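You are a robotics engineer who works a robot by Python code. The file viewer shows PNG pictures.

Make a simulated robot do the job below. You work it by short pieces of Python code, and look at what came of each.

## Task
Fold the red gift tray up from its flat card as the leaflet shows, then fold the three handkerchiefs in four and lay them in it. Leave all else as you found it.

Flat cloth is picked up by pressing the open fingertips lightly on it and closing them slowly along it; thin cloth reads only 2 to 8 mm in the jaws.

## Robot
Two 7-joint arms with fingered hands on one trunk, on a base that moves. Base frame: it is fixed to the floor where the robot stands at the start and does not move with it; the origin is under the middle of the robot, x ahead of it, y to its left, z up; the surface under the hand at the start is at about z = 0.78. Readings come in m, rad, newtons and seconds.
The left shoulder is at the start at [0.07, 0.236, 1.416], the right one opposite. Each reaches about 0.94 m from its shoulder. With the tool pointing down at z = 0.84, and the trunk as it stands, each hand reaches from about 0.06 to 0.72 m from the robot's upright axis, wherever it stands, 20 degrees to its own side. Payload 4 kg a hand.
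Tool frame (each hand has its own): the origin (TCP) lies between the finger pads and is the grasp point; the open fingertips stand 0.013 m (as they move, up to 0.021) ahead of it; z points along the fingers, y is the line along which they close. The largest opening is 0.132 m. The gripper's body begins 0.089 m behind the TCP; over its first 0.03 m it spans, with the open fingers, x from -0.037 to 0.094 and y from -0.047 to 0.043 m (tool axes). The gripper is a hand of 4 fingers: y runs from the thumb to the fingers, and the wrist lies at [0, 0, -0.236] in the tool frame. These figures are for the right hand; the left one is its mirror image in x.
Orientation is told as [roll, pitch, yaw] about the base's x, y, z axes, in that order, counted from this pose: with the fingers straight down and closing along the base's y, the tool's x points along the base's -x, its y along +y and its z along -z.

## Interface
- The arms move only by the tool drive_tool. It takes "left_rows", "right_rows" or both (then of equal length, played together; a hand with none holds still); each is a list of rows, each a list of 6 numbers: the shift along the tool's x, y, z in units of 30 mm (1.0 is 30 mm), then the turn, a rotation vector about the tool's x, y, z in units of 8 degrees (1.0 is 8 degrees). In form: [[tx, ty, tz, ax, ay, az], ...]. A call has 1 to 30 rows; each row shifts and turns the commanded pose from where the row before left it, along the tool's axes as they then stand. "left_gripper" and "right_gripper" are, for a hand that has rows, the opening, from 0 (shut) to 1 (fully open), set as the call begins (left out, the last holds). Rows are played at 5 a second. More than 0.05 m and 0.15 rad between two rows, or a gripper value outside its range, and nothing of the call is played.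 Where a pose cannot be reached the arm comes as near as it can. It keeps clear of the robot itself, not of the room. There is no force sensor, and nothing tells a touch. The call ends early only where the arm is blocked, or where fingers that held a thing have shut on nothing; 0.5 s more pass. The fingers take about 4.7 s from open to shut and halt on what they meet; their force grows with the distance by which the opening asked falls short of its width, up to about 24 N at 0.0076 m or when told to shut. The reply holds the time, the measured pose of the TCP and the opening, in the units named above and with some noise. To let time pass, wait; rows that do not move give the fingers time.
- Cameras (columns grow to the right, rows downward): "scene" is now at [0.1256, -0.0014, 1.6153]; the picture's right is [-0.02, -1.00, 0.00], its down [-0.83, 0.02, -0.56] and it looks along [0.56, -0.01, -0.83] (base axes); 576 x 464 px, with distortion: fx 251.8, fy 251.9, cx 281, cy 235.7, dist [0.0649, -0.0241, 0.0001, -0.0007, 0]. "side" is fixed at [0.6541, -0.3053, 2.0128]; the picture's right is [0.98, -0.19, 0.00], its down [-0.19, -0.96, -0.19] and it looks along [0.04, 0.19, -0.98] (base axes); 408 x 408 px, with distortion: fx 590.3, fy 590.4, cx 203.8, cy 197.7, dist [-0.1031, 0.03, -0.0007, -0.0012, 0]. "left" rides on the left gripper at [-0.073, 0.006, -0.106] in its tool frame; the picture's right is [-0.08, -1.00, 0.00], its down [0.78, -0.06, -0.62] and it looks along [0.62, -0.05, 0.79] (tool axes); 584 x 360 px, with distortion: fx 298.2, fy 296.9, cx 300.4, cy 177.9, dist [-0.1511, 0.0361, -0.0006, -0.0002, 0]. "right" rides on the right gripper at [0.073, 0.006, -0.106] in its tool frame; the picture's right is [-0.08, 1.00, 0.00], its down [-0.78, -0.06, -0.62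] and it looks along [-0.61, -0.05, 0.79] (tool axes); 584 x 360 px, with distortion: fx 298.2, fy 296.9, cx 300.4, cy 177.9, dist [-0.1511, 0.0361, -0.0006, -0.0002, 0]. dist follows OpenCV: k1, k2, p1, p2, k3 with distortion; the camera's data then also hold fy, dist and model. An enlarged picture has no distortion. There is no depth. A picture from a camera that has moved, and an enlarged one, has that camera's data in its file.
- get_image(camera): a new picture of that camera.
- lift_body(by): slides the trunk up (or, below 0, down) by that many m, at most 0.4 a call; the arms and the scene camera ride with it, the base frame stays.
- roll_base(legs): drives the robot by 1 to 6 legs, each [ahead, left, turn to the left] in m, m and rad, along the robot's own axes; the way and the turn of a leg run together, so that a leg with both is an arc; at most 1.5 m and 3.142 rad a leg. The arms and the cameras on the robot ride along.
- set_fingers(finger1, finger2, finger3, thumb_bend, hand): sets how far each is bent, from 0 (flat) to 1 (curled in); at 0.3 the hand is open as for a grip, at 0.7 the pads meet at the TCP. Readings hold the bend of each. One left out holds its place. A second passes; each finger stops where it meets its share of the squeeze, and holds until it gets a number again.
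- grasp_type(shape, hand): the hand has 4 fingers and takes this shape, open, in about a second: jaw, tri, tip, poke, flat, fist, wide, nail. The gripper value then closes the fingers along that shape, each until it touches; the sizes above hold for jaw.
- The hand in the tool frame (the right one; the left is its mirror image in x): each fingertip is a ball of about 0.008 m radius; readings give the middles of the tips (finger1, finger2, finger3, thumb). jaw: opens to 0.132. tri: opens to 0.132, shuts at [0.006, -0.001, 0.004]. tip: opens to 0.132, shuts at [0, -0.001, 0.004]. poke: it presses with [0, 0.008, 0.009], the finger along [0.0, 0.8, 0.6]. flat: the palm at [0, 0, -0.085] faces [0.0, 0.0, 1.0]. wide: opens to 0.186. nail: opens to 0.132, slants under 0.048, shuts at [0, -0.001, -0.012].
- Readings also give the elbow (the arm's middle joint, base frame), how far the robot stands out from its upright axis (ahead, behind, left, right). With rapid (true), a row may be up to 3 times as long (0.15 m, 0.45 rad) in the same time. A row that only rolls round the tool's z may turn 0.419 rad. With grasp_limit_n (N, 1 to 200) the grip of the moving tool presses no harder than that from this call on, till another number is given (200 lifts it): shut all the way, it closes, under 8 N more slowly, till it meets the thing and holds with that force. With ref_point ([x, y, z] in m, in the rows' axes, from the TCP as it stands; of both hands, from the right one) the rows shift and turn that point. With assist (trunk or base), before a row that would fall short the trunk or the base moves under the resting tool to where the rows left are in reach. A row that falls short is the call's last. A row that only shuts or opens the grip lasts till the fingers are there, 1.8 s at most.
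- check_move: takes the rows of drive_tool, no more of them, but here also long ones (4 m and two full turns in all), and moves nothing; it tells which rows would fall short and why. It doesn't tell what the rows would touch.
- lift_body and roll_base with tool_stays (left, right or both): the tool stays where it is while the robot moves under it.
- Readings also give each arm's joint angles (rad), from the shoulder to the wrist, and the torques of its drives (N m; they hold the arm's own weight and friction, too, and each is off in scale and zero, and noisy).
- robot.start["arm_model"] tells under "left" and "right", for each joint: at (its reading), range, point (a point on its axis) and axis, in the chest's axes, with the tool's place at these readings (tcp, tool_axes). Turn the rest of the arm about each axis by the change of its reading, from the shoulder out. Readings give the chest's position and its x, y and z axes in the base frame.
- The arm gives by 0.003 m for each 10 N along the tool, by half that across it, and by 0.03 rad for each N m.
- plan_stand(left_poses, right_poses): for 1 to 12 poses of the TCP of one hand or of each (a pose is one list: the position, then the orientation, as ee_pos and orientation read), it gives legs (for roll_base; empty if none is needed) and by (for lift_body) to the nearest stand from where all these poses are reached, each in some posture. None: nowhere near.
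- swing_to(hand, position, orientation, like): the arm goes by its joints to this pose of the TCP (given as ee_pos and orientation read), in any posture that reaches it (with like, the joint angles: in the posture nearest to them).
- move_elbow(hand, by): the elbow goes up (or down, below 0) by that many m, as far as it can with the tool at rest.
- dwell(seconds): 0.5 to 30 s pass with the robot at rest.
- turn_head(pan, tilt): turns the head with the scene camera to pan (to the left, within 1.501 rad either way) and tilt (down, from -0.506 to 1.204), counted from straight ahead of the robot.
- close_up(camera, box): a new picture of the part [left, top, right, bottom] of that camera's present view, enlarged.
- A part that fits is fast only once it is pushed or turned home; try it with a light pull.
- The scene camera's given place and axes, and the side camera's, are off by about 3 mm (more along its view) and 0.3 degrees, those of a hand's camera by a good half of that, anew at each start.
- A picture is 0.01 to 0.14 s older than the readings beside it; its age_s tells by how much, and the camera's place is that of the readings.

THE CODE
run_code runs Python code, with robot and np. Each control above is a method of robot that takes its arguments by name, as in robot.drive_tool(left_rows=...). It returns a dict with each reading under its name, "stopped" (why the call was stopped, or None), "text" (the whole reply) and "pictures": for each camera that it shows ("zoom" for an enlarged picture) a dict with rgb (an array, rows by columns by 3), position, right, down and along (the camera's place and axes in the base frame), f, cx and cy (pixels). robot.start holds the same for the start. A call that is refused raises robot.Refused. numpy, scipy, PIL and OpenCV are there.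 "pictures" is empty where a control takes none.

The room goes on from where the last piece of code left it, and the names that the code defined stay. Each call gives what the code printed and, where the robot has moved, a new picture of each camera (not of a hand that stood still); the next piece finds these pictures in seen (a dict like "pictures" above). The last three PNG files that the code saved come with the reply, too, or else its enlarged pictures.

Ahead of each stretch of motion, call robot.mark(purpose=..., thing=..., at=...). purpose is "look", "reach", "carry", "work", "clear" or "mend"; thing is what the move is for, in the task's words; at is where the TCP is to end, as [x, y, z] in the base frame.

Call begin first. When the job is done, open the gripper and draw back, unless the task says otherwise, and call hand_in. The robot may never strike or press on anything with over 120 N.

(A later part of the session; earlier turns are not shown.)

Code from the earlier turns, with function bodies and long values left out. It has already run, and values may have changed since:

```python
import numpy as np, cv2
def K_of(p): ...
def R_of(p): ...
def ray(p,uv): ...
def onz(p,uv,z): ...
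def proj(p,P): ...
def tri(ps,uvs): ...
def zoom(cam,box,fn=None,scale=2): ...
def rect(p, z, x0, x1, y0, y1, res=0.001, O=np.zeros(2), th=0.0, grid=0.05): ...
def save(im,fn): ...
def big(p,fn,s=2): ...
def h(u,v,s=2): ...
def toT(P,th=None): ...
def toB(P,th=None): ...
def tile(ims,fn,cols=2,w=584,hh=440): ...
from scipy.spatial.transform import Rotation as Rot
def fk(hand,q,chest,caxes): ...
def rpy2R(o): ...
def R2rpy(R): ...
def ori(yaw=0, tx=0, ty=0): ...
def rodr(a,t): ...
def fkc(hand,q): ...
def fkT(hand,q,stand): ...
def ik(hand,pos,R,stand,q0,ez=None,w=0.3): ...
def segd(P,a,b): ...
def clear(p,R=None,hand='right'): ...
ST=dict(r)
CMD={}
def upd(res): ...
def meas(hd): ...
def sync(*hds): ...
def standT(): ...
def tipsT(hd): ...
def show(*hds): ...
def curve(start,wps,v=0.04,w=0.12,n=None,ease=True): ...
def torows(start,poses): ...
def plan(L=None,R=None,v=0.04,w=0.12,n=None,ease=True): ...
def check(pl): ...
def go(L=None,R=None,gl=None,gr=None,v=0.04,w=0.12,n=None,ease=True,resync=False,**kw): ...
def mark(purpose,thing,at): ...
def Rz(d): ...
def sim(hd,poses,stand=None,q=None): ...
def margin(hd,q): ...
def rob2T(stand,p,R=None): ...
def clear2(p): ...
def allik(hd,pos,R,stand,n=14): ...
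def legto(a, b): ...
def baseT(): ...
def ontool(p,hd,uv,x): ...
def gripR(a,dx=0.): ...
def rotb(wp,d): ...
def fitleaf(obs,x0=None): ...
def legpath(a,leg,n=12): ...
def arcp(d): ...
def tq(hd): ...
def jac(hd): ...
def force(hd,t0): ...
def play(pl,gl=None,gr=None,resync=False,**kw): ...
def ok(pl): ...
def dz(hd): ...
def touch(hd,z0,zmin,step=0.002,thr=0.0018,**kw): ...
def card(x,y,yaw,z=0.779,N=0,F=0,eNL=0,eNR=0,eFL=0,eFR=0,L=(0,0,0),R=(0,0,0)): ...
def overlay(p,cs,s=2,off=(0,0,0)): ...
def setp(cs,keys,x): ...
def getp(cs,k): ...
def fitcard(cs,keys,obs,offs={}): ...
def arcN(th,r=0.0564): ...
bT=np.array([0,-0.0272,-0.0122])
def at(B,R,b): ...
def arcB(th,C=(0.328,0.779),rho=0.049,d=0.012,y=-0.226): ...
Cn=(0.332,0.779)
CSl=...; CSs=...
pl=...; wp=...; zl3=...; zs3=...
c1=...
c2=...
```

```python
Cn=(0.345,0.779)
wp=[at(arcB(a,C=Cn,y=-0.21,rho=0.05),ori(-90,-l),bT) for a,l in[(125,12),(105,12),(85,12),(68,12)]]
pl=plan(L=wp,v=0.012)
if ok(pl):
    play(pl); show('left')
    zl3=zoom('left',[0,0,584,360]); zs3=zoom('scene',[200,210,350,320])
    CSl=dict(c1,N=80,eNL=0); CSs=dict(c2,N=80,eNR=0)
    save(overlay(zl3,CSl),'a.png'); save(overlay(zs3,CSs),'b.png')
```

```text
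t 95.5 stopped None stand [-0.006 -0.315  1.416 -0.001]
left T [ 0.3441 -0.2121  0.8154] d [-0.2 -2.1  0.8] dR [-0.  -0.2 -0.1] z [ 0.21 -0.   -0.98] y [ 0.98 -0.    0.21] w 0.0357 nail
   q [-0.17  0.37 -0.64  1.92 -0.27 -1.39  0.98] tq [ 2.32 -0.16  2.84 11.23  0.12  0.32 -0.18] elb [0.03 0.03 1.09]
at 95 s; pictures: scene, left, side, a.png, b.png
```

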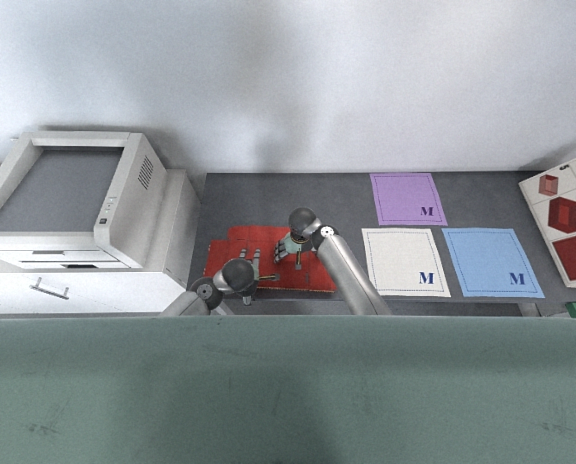

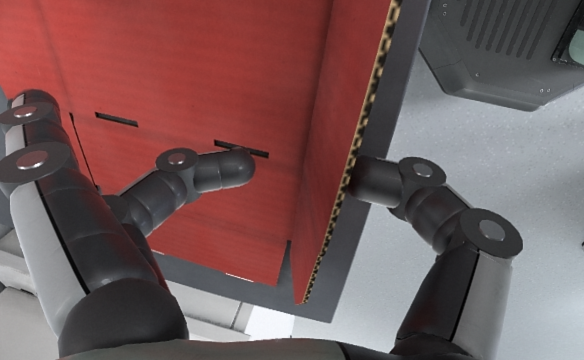

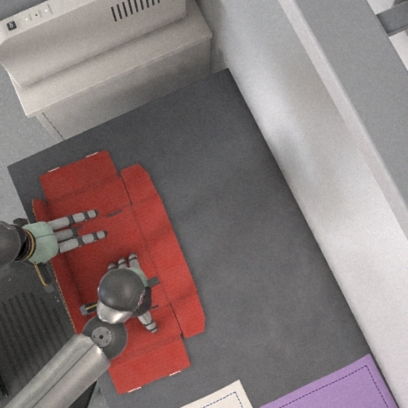

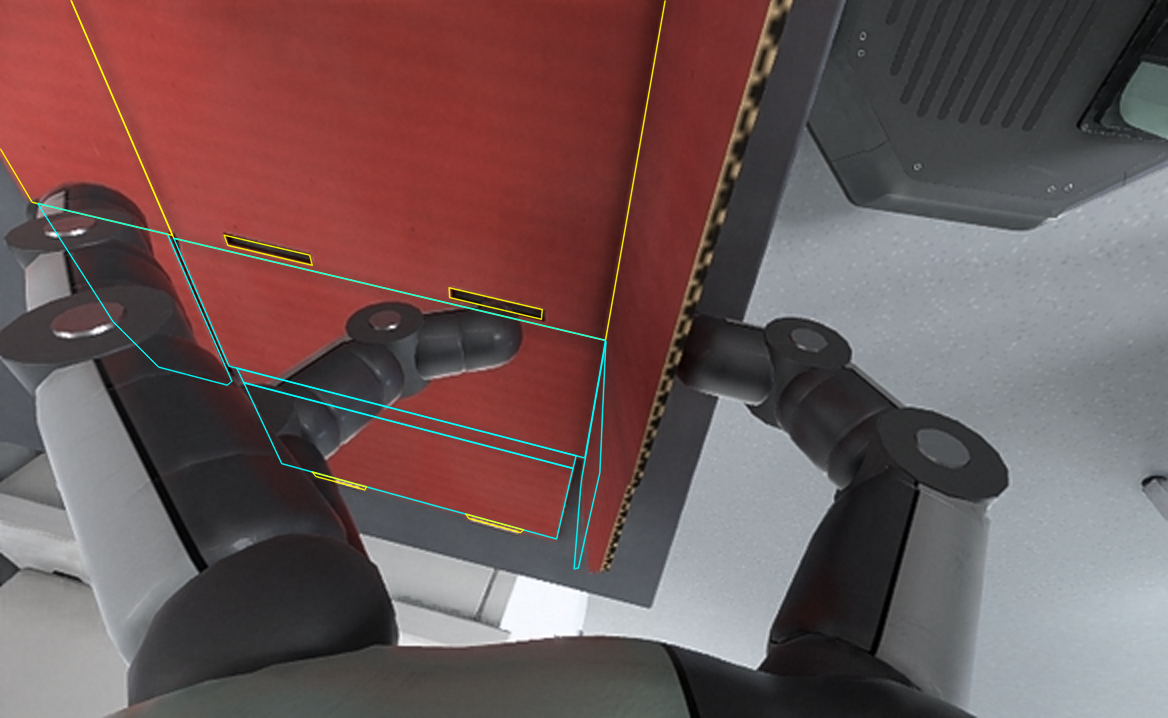

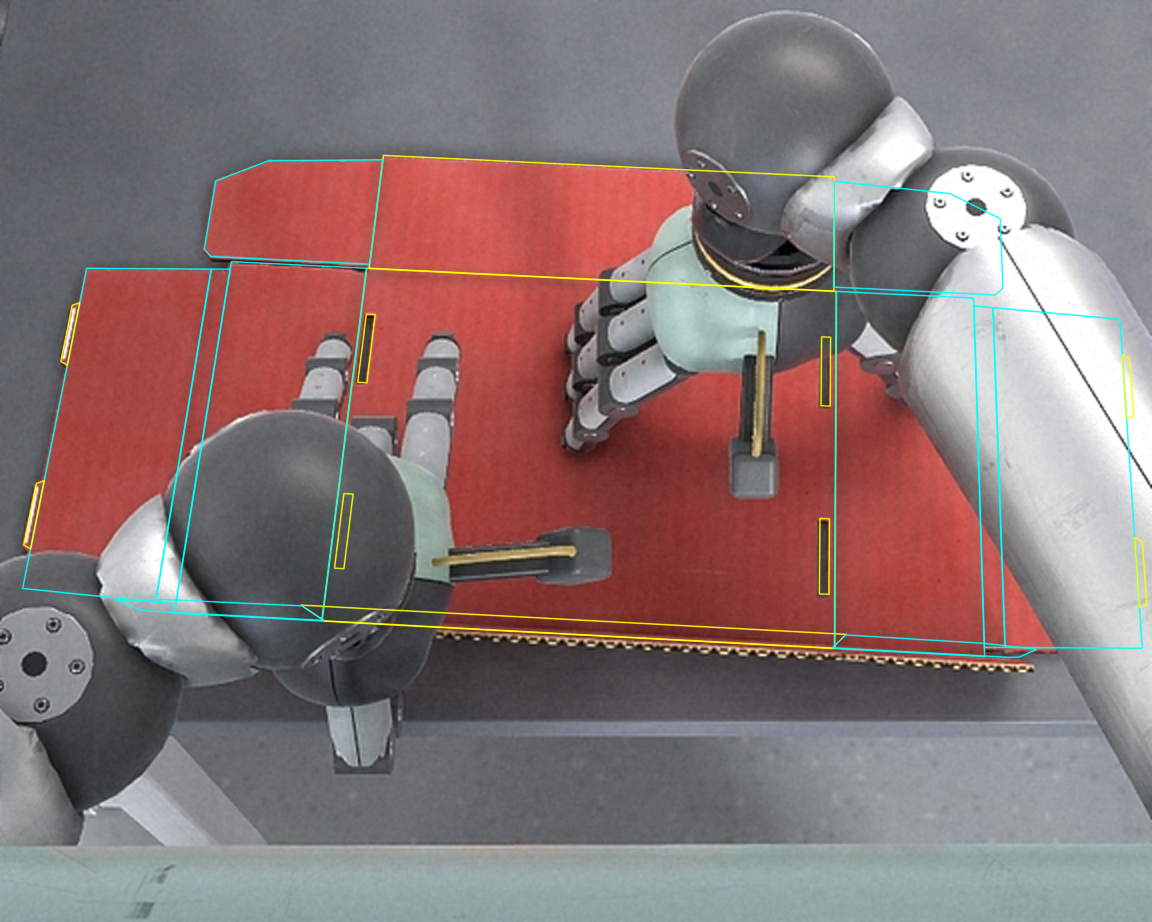

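```python
c0=np.array([0.427,-0.297,0]); off=np.array([0.018,-0.073,0]); R_h=CMD['right'][1]
wpR=[]
for s in np.linspace(0.1,1,10):
    c=c0+(np.array([0.4125,-0.30,0])-c0)*s+np.array([0.045*np.sin(np.pi*s),0,0]); Z=Rz(-176.9*s)
    wpR.append((c+Z@off+[0,0,0.7865],Z@R_h))
wpL=[((0.335,-0.205,0.86),None),((0.31,-0.12,0.89),ori(-90,-10,4)),((0.29,-0.03,0.89),ori(-90,-10,6))]
plL=plan(L=wpL,R=[((0.444,-0.37,0.7865),None)],v=0.04)
plR=plan(R=wpR,v=0.02,w=0.125); print(len(plR['right']))
if ok(plL):
    mark('clear','red gift tray',wpL[-1][0]); play(plL)
    plR=plan(R=wpR,v=0.02,w=0.125)
    if ok(plR):
        mark('carry','red gift tray',wpR[-1][0]); play(plR); show()
        zs3=zoom('scene',[200,210,350,320]); CSs=dict(x=0.412,y=-0.302,yaw=0,z=0.7727,F=72)
        save(overlay(zs3,CSs),'b.png')
```

```text
26
right hand would fall short: row 25, 26 (row 25: the arm would meet the robot's body; short by 0.002 m and 0.07 rad; the last pose is in reach with the trunk moved by -0.15 m; with assist the robot looks for a place from which the rows are in reach)
at 99 s; pictures: scene, left, side
```

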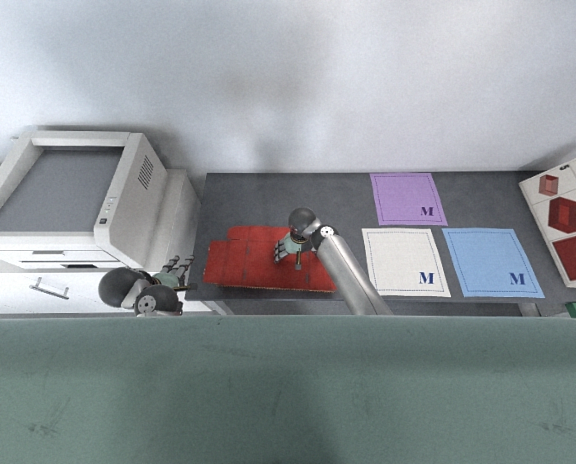

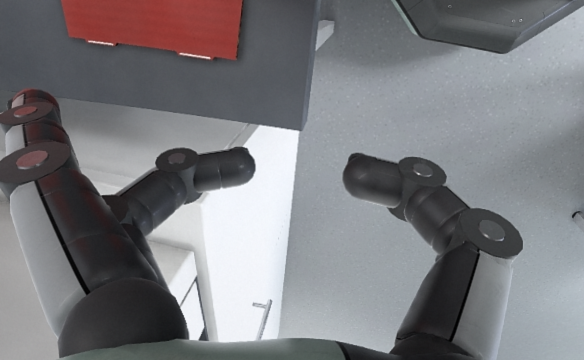

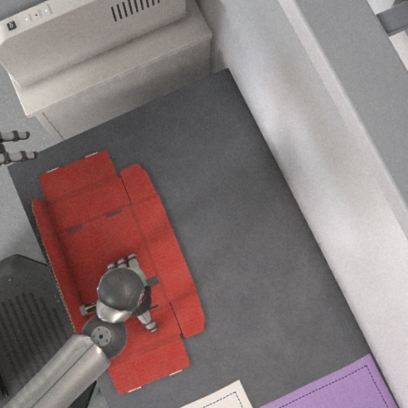

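```python
def rotpath(cf,bulge=0.045):
    wpR=[]
    for s in np.linspace(0.1,1,10):
        c=c0+(np.array([cf[0],cf[1],0])-c0)*s**1.5+np.array([bulge*np.sin(np.pi*s),0,0]); Z=Rz(-176.9*s)
        wpR.append((c+Z@off+[0,0,0.7865],Z@R_h))
    return wpR
for cf in [(0.4125,-0.325),(0.4125,-0.34),(0.45,-0.33)]:
    wpR=rotpath(cf); plR=plan(R=wpR,v=0.02,w=0.125)
    if ok(plR):
        print(cf)
        mark('carry','red gift tray',wpR[-1][0]); play(plR); show()
        zs3=zoom('scene',[205,210,355,320]); CSs=dict(x=cf[0]-0.001,y=cf[1]-0.002,yaw=0,z=0.7727,F=72)
        save(overlay(zs3,CSs),'b.png'); break
```

```text
(0.4125, -0.325)
t 105.4 stopped None stand [-0.006 -0.315  1.416 -0.001]
left T [ 0.2899 -0.0325  0.891 ] d [-0.1 -2.5  1. ] dR [-0.  -0.   0.1] z [ 0.17 -0.1  -0.98] y [0.98 0.01 0.17] w 0.0357 nail
   q [-0.46 -0.14  0.11  2.25  0.93 -1.64 -1.09] tq [ 0.3  -0.29 -0.28 11.41 -0.23  0.11 -0.09] elb [-0.06 -0.13  1.09]
right T [ 0.3936 -0.2522  0.7907] d [3.  0.8 4.2] dR [-0.1  0.1  0.4] z [-0. -0. -1.] y [ 0.07 -1.    0.  ] w 0.1302 jaw
   q [ 0.12 -0.13 -0.76  1.34  0.26 -1.51  2.01] tq [ 6.63 -8.73 -0.78  5.08  0.23  0.33  0.32] elb [ 0.13 -0.48  1.08]
at 105 s; pictures: scene, right, side, b.png
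```

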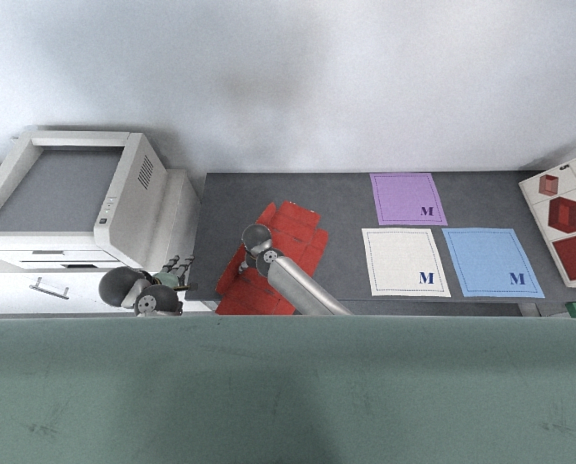

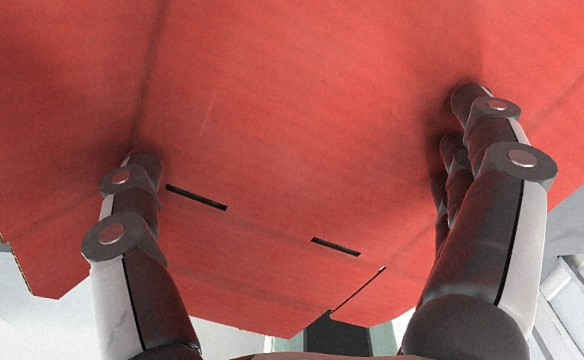

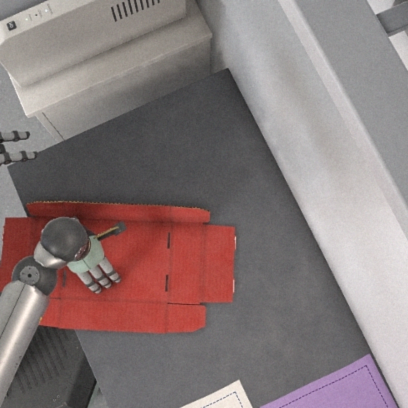

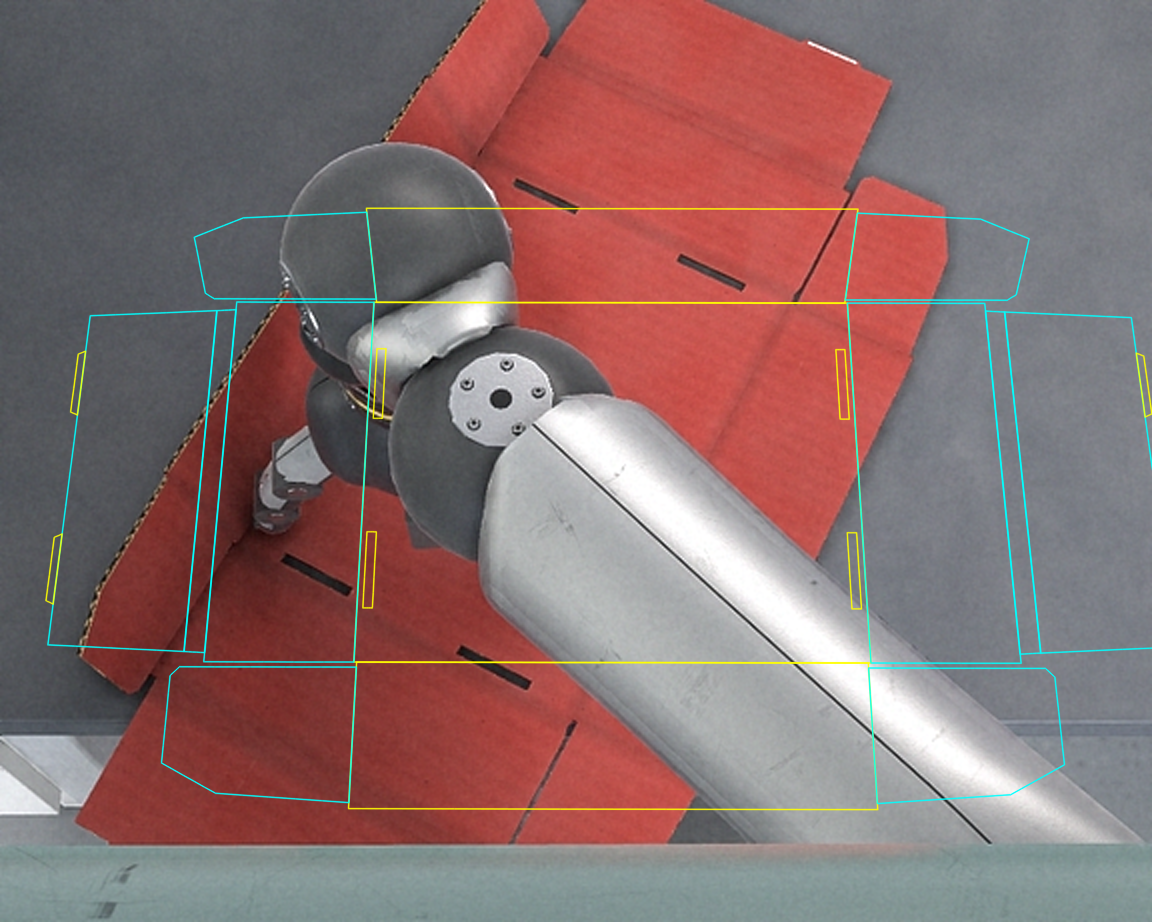

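```python
CSs=fitcard(dict(x=0.42,y=-0.29,yaw=64,z=0.7727,F=72),['x','y','yaw','F'],[(zs3,'Ri',3,h(892,80)),(zs3,'Li',2,h(76,821)),(zs3,'slotFL',2,h(281,562)),(zs3,'slotNR',1,h(745,284)),(zs3,'N',3,h(912,355)),(zs3,'eFL',3,h(80,655))])
save(overlay(zs3,CSs),'b.png')
tile([zoom('scene',[208,280,258,320])['rgb'],zoom('left',[150,0,330,110])['rgb'],zoom('side',[0,190,70,260])['rgb'],zoom('right',[0,160,420,360])['rgb']],'c.png')
print(ST['right_fingertips'])
```

```text
{'x': np.float64(0.4399), 'y': np.float64(-0.2862), 'yaw': np.float64(62.6495), 'z': np.float64(0.7727), 'F': np.float64(66.5278)} res mm [-0.2 -0.8  0.5  0.   0.5 -1.2 -1.5  2.1  0.7  0.2  0.1 -0.1]
[[0.0222, 0.0733, 0.0047], [-0.0001, 0.0744, 0.0051], [-0.023, 0.0744, 0.0049], [0.0002, -0.0744, 0.0039]]
at 105 s; pictures: b.png, c.png
```

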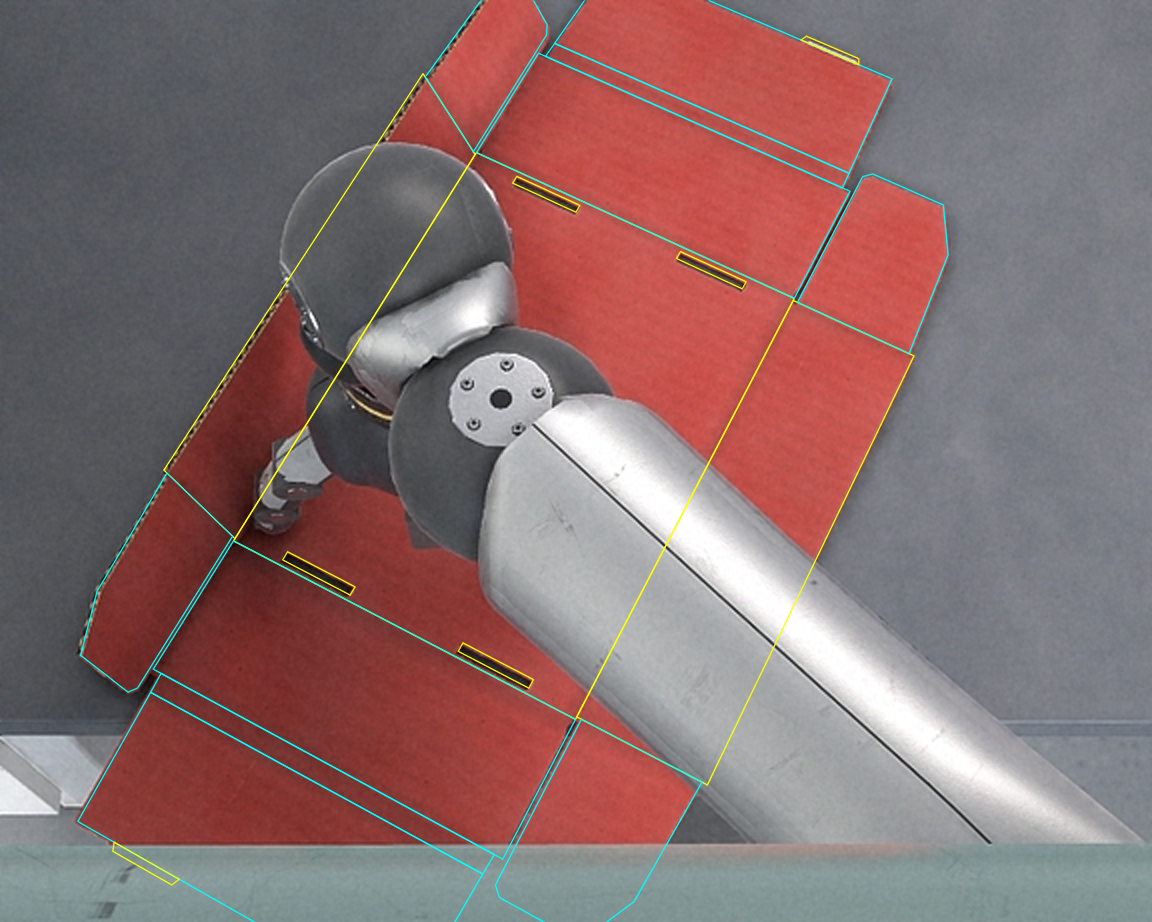

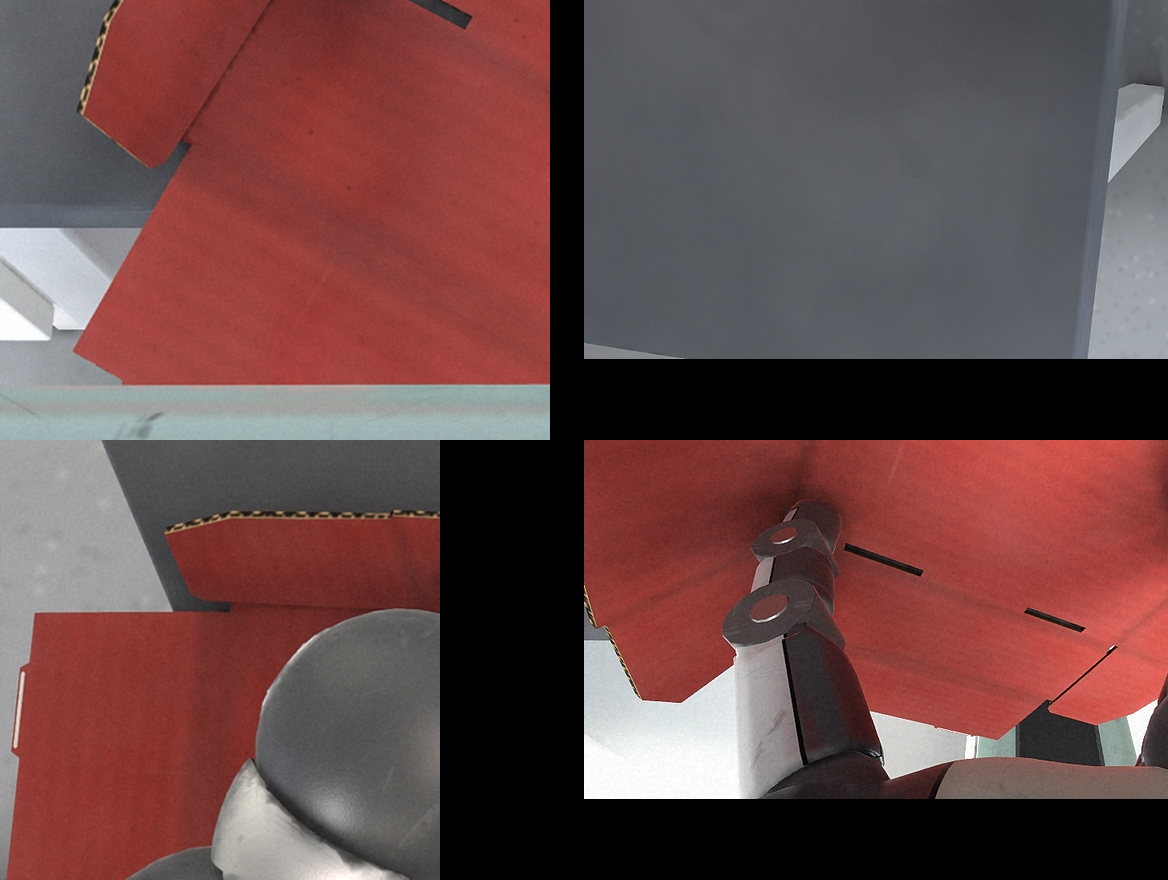

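```python
bM=np.array([0,0,-0.012])
def wallpose(c,yaw,lean=15,out=0.1025,z=0.82,along=0.):
    Z=Rz(yaw); return at(np.array([c[0],c[1],z])+Z@np.array([out,along,0]),Z@ori(-90,lean),bM)
c1_=(0.442,-0.284); y1=62.65
P1=wallpose(c1_,y1); up=-P1[1][:,2]
pl=plan(R=[((0.398,-0.262,0.82),None),((0.42,-0.36,0.865),ori(-180)),((0.44,-0.47,0.865),ori(-180))],
        L=[((0.36,-0.06,0.90),ori(-60,0,8)),(P1[0]+0.06*up+[-0.02,0.03,0],P1[1]),(P1[0]+0.04*up,P1[1])],v=0.03)
if ok(pl):
    mark('mend','red gift tray',P1[0]); play(pl); show()
    zl3=zoom('left',[0,0,584,360]); save(overlay(zl3,dict(CSs,x=c1_[0],y=c1_[1],z=0.779)),'a.png')
```

```text
t 109.2 stopped None stand [-0.004 -0.316  1.417 -0.001]
left T [ 0.4922 -0.1885  0.8482] d [-0.2 -2.   1.2] dR [0.3 0.1 0.1] z [-0.12 -0.23 -0.97] y [ 0.44  0.86 -0.26] w 0.0357 nail
   q [ 0.28 -0.12 -0.2   1.33  0.99 -1.8   0.33] tq [10.53 -3.4  -0.5  10.74 -0.21  0.06 -0.11] elb [ 0.19 -0.13  1.1 ]
right T [ 0.4412 -0.4704  0.8647] d [ 1.2 -0.4 -0.3] dR [ 0.   0.1 -0.1] z [-0.  0. -1.] y [-0. -1.  0.] w 0.1314 jaw
   q [-0.01  0.03 -0.25  1.77  0.12 -1.75  1.7 ] tq [ 9.01 -1.99  0.02  8.13  0.01  0.03  0.04] elb [ 0.09 -0.55  1.07]
at 109 s; pictures: scene, right, left, side, a.png
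```

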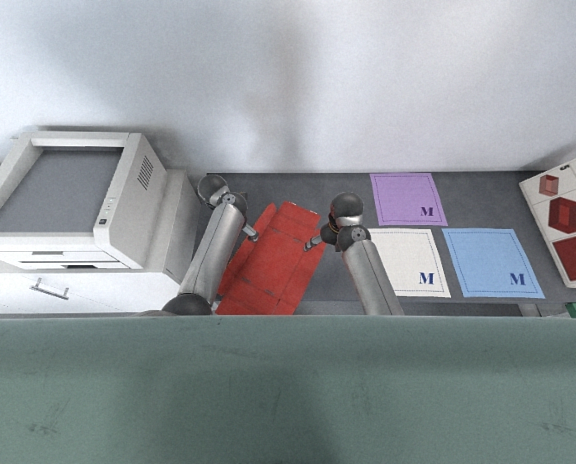

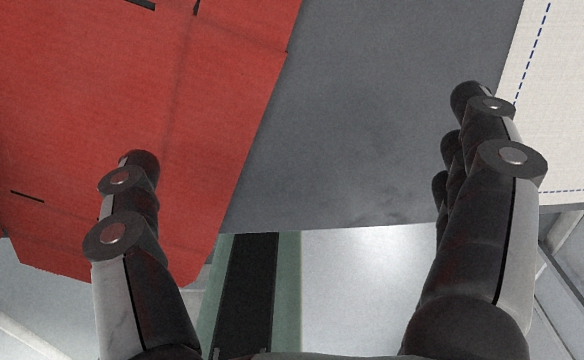

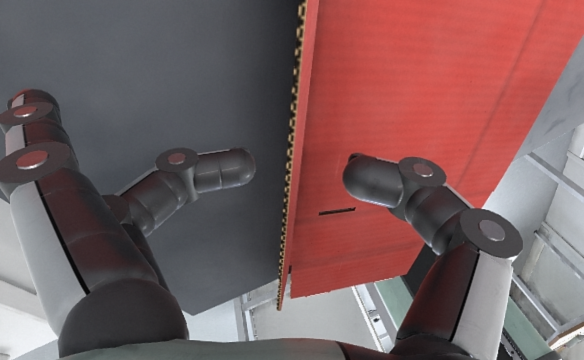

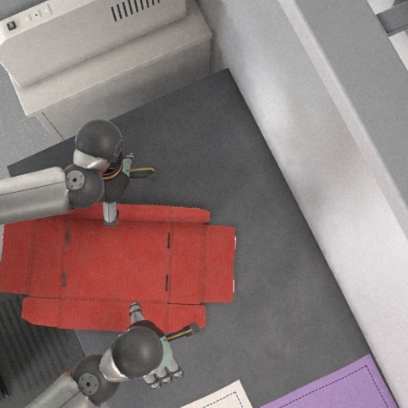

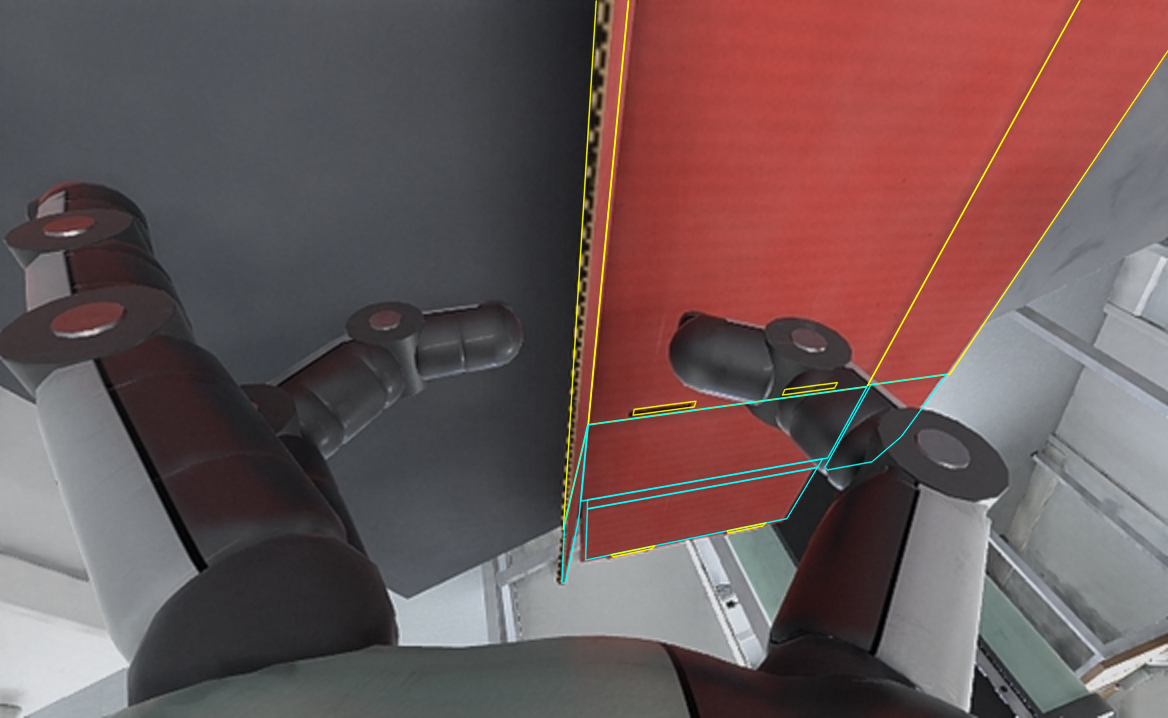

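```python
P1=wallpose(c1_,y1,lean=12,out=0.1035,z=0.823)
go(L=[P1],n=4)
go(L=[P1],gl=0.0,n=1,grasp_limit_n=14); show('left'); print(ST['left_fingertips'])
wp=[wallpose(c,y,lean=12,out=0.1035,z=0.823) for c,y in[((0.47,-0.28),58),((0.49,-0.29),42),((0.49,-0.30),24),((0.475,-0.305),8),((0.45,-0.305),0)]]
pl=plan(L=wp,v=0.015,w=0.08); print(len(pl['left']))
if ok(pl):
    mark('carry','red gift tray',wp[-1][0]); play(pl); show('left')
    zs3=zoom('scene',[200,210,350,320]); CSs=dict(CSs,x=0.448,y=-0.307,yaw=0,F=75)
    save(overlay(zs3,CSs),'b.png')
```

```text
NOTE ["left hand out of reach, approached as far as the arm can: row 2 (row 2: the arm would meet the robot's body; short by 0.008 m and 0.017 rad)"]
t 112.2 stopped None stand [-0.004 -0.316  1.417 -0.001]
left T [ 0.4913 -0.1913  0.8375] d [ 2.9  3.  26.2] dR [-1.9  1.   0. ] z [-0.11 -0.22 -0.97] y [ 0.44  0.86 -0.24] w 0.0 nail
   q [ 0.27 -0.15 -0.17  1.31  0.99 -1.74  0.32] tq [ 9.55 -2.98 -1.37 10.68  0.   -0.05 -0.05] elb [ 0.18 -0.14  1.1 ]
[[-0.0222, 0.103, -0.013], [-0.0001, 0.0047, -0.0097], [0.0233, 0.1025, -0.0128], [0.0007, -0.009, -0.0105]]
17
left hand would fall short: row 3, 4, 5, 6, 7, 8, 9, 10, 11, 12, 13, 14, 15, 16, 17 (row 3: the arm would meet the robot's body; short by 0.013 m and 0.035 rad; another posture of the arm reaches the last pose; with assist the robot looks for a place from which the rows are in reach)
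at 112 s; pictures: scene, left, side
```

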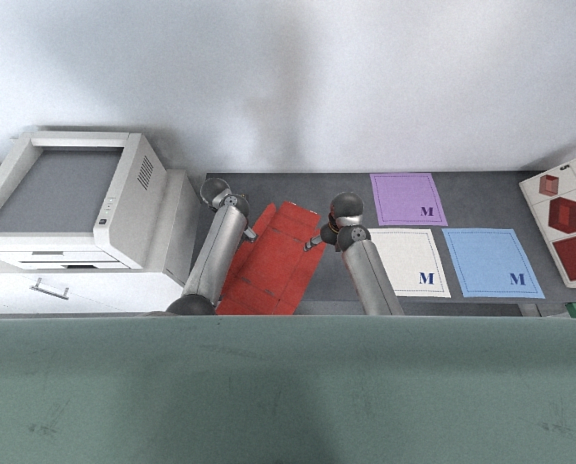

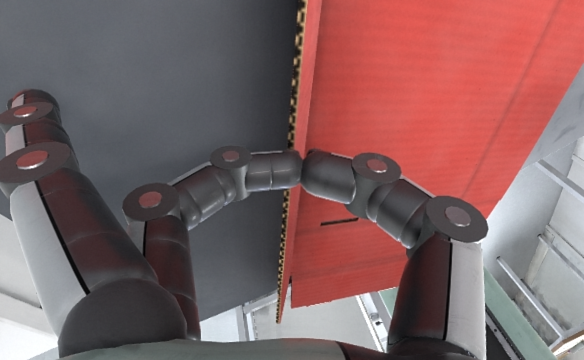

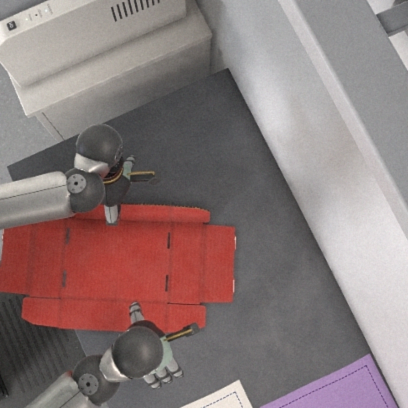

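```python
class Short(Exception): pass
def play(pl,gl=None,gr=None,resync=False,**kw):
    N=len(next(iter(pl.values())))
    for a in range(0,N,30):
        k2=dict(kw)
        for k,x in pl.items(): k2[k+'_rows']=torows(CMD[k],x[a:a+30])
        if not kw.get('assist'):
            t=robot.check_move(**{k+'_rows':k2[k+'_rows'] for k in pl})['text']
            if 'fall short' in t: raise Short('\n'.join(l for l in t.split('\n') if 'fingertips' not in l))
        if a==0:
            if gl is not None: k2['left_gripper']=float(gl)
            if gr is not None: k2['right_gripper']=float(gr)
        res=upd(robot.drive_tool(**k2))
        for k,x in pl.items(): CMD[k]=x[a:a+30][-1]
        extra=[l for l in res['text'].split('\n') if not any(l.startswith(s) for s in('clock','left_','right_','trunk','robot x','stands','chest','head','left joints allow','right joints allow'))]
        if extra: print('NOTE',extra)
        if res['stopped'] or any('out of reach' in l for l in extra):
            sync(*pl.keys()); raise Short('STOPPED %s %s'%(res['stopped'],extra))
    if resync: sync(*pl.keys())
    return res
sync('left')
def wallpose(c,yaw,lean=0,out=0.1025,z=0.82,along=0.,tx=0):
    Z=Rz(yaw); return at(np.array([c[0],c[1],z])+Z@np.array([out,along,0]),Rot.from_euler('y',tx,degrees=True).as_matrix()@Z@ori(-90,lean),bM)
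for tx in (0,-8):
    P1=wallpose(c1_,y1,out=0.1035,z=0.822,tx=tx)
    wp=[wallpose(c,y,out=0.1035,z=0.822,tx=tx*y/62.65) for c,y in[((0.47,-0.28),58),((0.49,-0.29),42),((0.49,-0.30),24),((0.475,-0.305),8),((0.45,-0.305),0)]]
    pre=[(P1[0]+[0.002,0.004,0.028],P1[1]),P1]
    pl=plan(L=pre+wp,v=0.02,w=0.1); print(tx,len(pl['left']),ok(pl))
```

```text
left hand would fall short: row 6 (row 6: the arm would meet the robot's body; short by 0.023 m and 0.035 rad; another posture of the arm reaches the last pose; with assist the robot looks for a place from which the rows are in reach)
0 17 False
left hand would fall short: row 5 (row 5: the arm would meet the robot's body; short by 0.01 m and 0.0 rad; another posture of the arm reaches the last pose; with assist the robot looks for a place from which the rows are in reach)
-8 18 False
at 112 s; pictures: scene, side
```

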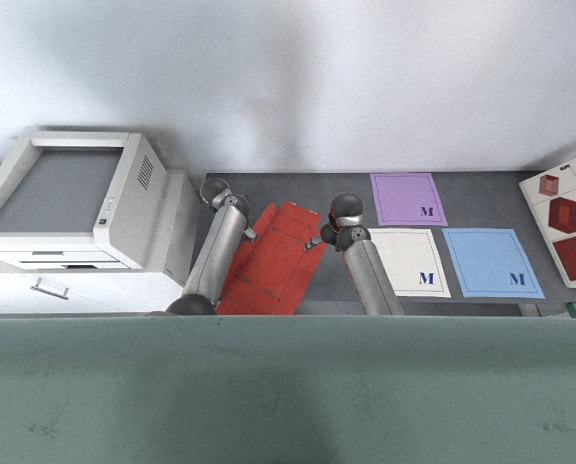

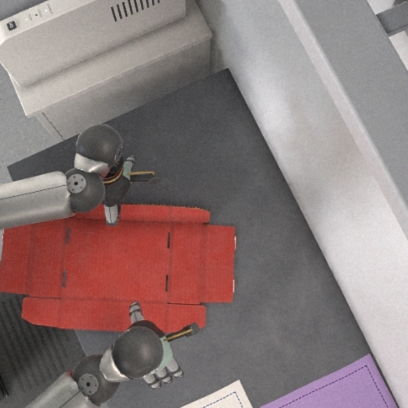

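```python
def okq(pl):
    t=robot.check_move(**{k+'_rows':torows(CMD[k],x)[:30] for k,x in pl.items()})['text']
    return 'fall short' not in t, ' '.join(l[:110] for l in t.split('\n') if 'fall short' in l)
for tx,ln,v in [(0,0,0.01),(-12,0,0.015),(-20,0,0.015),(0,-8,0.015),(-10,-8,0.015),(-15,-5,0.02)]:
    P1=wallpose(c1_,y1,lean=ln,out=0.1035,z=0.822,tx=tx)
    wp=[wallpose(c,y,lean=ln*y/62.65,out=0.1035,z=0.822,tx=tx*y/62.65) for c,y in[((0.47,-0.28),58),((0.49,-0.29),42),((0.49,-0.30),24),((0.475,-0.305),8),((0.45,-0.305),0)]]
    pre=[(P1[0]+[0.002,0.004,0.028],P1[1]),P1]
    pl=plan(L=pre+wp,v=v,w=0.1); print(tx,ln,v,len(pl['left']),okq(pl))
for q,p in allik('left',*wallpose(c1_,y1,out=0.1035,z=0.822),standT()): print(np.round(q,2),np.round(p[3],2))
```

```text
0 0 0.01 26 (False, "left hand would fall short: row 8 (row 8: the arm would meet the robot's body; short by 0.007 m and 0.017 rad;")
-12 0 0.015 21 (False, "left hand would fall short: row 6 (row 6: the arm would meet the robot's body; short by 0.017 m and 0.0 rad; a")
-20 0 0.015 22 (False, 'left hand would fall short: row 2, 3, 4, 5, 6, 7, 8, 9, 10, 11, 12, 13, 14, 15, 16, 17, 18, 19, 20, 21, 22 (ro')
0 -8 0.015 21 (True, '')
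-10 -8 0.015 22 (True, '')
-15 -5 0.02 20 (False, "left hand would fall short: row 7 (row 7: the arm would meet the robot's body; short by 0.022 m and 0.0 rad; a")
[ 0.14 -0.04 -0.26  1.42  0.07 -1.57  1.29] [ 0.14 -0.1   1.08]
[ 0.16 -0.03 -0.18  1.4  -0.43 -1.56  1.71] [ 0.15 -0.1   1.08]
[ 0.16 -0.06 -0.33  1.39  0.51 -1.56  0.93] [ 0.15 -0.11  1.08]
[ 0.18 -0.08 -0.35  1.36  0.68 -1.55  0.77] [ 0.15 -0.12  1.08]
[ 0.2  -0.1  -0.36  1.33  0.84 -1.54  0.63] [ 0.16 -0.13  1.09]
[ 0.22 -0.13 -0.35  1.29  1.01 -1.52  0.45] [ 0.17 -0.14  1.09]
[ 0.25 -0.18 -0.31  1.24  1.18 -1.48  0.26] [ 0.18 -0.15  1.09]
[ 0.32  0.05 -0.2   1.23 -1.22 -1.46  2.48] [ 0.2  -0.07  1.1 ]
[ 0.31 -0.35 -0.06  1.16  1.39 -1.25 -0.12] [ 0.19 -0.2   1.12]
[ 0.81  0.38 -1.25  1.21 -1.27 -0.63 -3.  ] [0.31 0.02 1.2 ]
[ 1.07  0.38 -1.74  1.27 -1.09 -0.33 -2.77] [0.35 0.02 1.25]
at 112 s; pictures: scene, side
```

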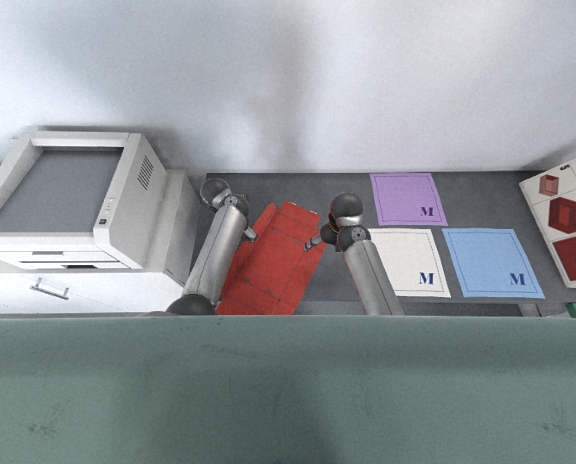

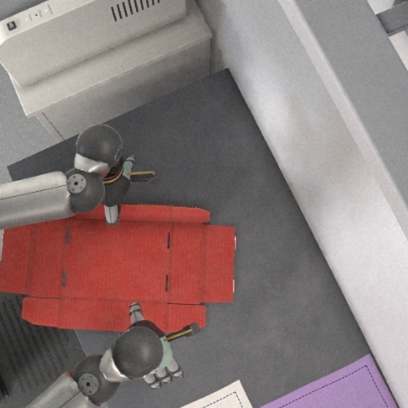

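```python
def mk(ln):
    P1=wallpose(c1_,y1,lean=ln,out=0.1035,z=0.822)
    wp=[wallpose(c,y,lean=ln*y/62.65,out=0.1035,z=0.822) for c,y in[((0.47,-0.28),58),((0.49,-0.29),42),((0.49,-0.30),24),((0.475,-0.305),8),((0.45,-0.305),0)]]
    T_=wallpose(c1_,y1,lean=-7,out=0.108,z=0.852)
    return [T_,P1],wp
for ln in (-2,-5,-8):
    pre,wp=mk(ln)
    if okq(plan(L=pre+wp,v=0.015,w=0.1))[0]: break
print(ln)
mark('mend','red gift tray',pre[-1][0])
go(L=pre[:1],gl=0.27,n=5); go(L=pre[1:],n=4); show('left')
go(L=pre[1:],gl=0.0,n=1,grasp_limit_n=12); show('left'); print(ST['left_fingertips'])
pl=plan(L=wp,v=0.015,w=0.08)
mark('carry','red gift tray',wp[-1][0]); play(pl); show('left')
zs3=zoom('scene',[200,210,350,320]); CSs=dict(CSs,x=0.448,y=-0.307,yaw=0,F=80)
save(overlay(zs3,CSs),'b.png')
```

```text
-5
t 114.7 stopped None stand [-0.004 -0.316  1.417 -0.001]
left T [ 0.4898 -0.1911  0.8105] d [-0.3  0.   0.5] dR [-0.1  0.   0. ] z [ 0.04  0.08 -1.  ] y [0.46 0.89 0.09] w 0.0354 nail
   q [ 0.22 -0.08 -0.48  1.31  1.05 -1.51  0.52] tq [ 8.33 -4.39  0.17 11.05 -0.05  0.3  -0.15] elb [ 0.16 -0.12  1.09]
t 117.0 stopped None stand [-0.004 -0.316  1.417 -0.001]
left T [ 0.4896 -0.1915  0.8112] d [-0.5 -0.3  1.2] dR [-0.3  0.   0. ] z [ 0.04  0.07 -1.  ] y [0.46 0.89 0.08] w 0.0009 nail
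   q [ 0.22 -0.08 -0.48  1.31  1.05 -1.51  0.52] tq [ 8.33 -2.65  0.48  9.84  0.13  0.37 -0.09] elb [ 0.16 -0.12  1.09]
[[-0.023, 0.091, -0.0028], [0.0003, 0.0042, -0.0118], [0.0233, 0.0906, -0.004], [-0.0003, -0.0127, -0.0131]]
t 120.9 stopped None stand [-0.004 -0.316  1.416 -0.001]
left T [ 0.5533 -0.305   0.811 ] d [-0.2 -0.   1. ] dR [ 0.1 -0.  -0.1] z [ 0.  0. -1.] y [ 1. -0.  0.] w 0.0 nail
   q [ 0.44 -0.18 -0.39  0.99 -0.12 -1.45  0.54] tq [10.18 -5.39  0.55 10.36 -0.19  0.16 -0.16] elb [ 0.23 -0.15  1.12]
at 121 s; pictures: scene, left, side, b.png
```

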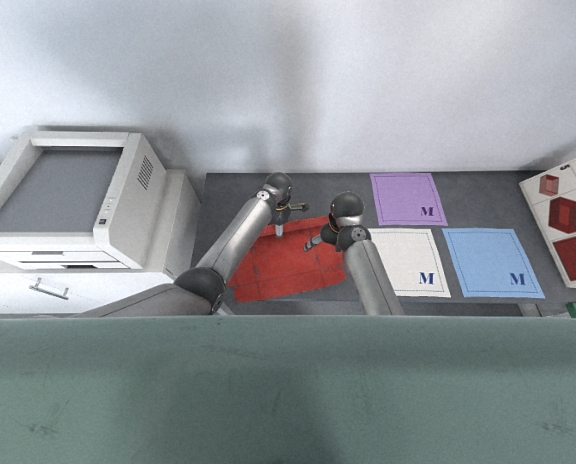

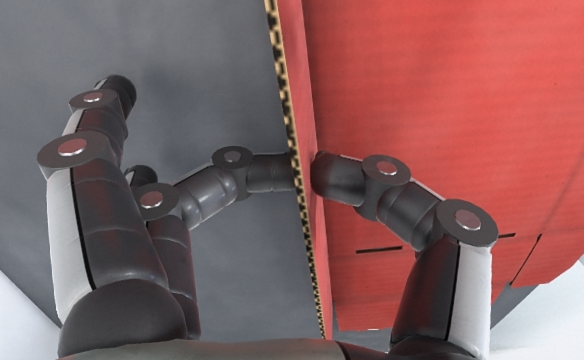

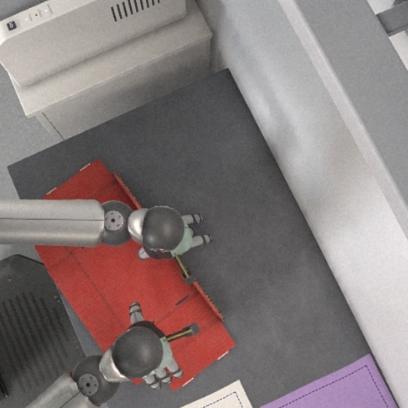

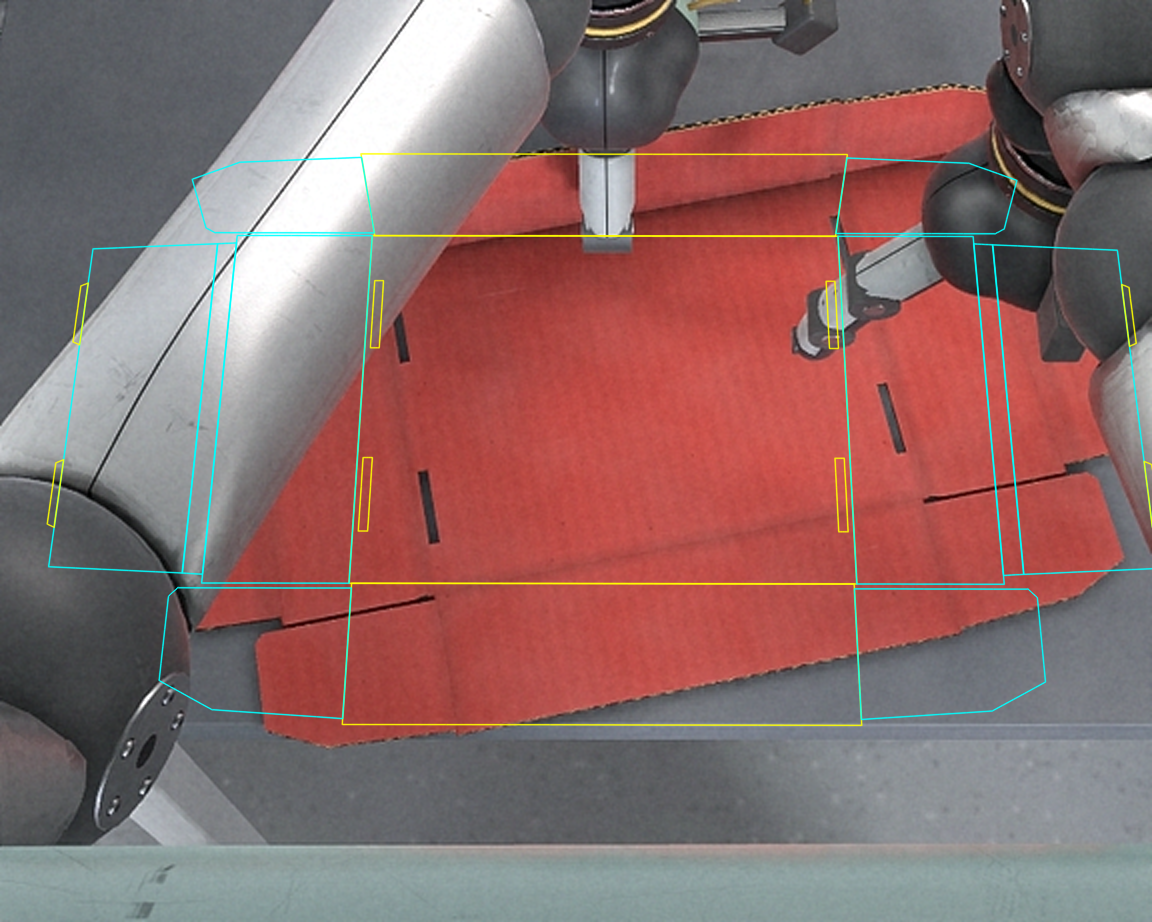

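```python
CSs=fitcard(dict(CSs,yaw=12),['x','y','yaw','F'],[(zs3,'N',3,h(962,632)),(zs3,'N',2,h(457,735)),(zs3,'slotNL',2,h(430,543)),(zs3,'slotNR',2,h(906,450)),(zs3,'F',3,h(836,99)),(zs3,'eNR',3,h(1124,555))])
p0=CMD['left'][0]; d=CSs['yaw']
cc=np.array([CSs['x']+0.002,CSs['y']+0.002,0]); rel=Rz(-d)@(cc-[p0[0],p0[1],0]); print(rel)
pf=np.array([0.414-rel[0],-0.305-rel[1],p0[2]])
go(L=[((p0+pf)/2,ori(-90-d*0.8)),(pf,ori(-90-d))],v=0.01,w=0.05); show('left')
zs3=zoom('scene',[200,210,350,320]); CSs=dict(CSs,x=0.412,y=-0.307,yaw=0)
save(overlay(zs3,CSs),'b.png')
```

```text
{'x': np.float64(0.4629), 'y': np.float64(-0.3247), 'yaw': np.float64(11.7508), 'z': np.float64(0.7727), 'F': np.float64(86.185)} res mm [-0.6 -0.2  0.8  0.   0.1  0.3 -0.5  0.1  0.7 -0.2 -0.5  0. ]
[-0.0904  0.0007  0.    ]
t 122.6 stopped None stand [-0.004 -0.316  1.416 -0.001]
left T [ 0.5037 -0.3055  0.8107] d [-0.7  0.3  0.7] dR [0.  0.2 0. ] z [-0.  0. -1.] y [ 0.98 -0.2  -0.  ] w 0.0 nail
   q [ 0.3  -0.13 -0.43  1.2  -0.22 -1.52  0.46] tq [ 8.74 -5.05  0.87  9.64 -0.21 -0.01 -0.24] elb [ 0.19 -0.14  1.1 ]
at 123 s; pictures: scene, left, side, b.png
```

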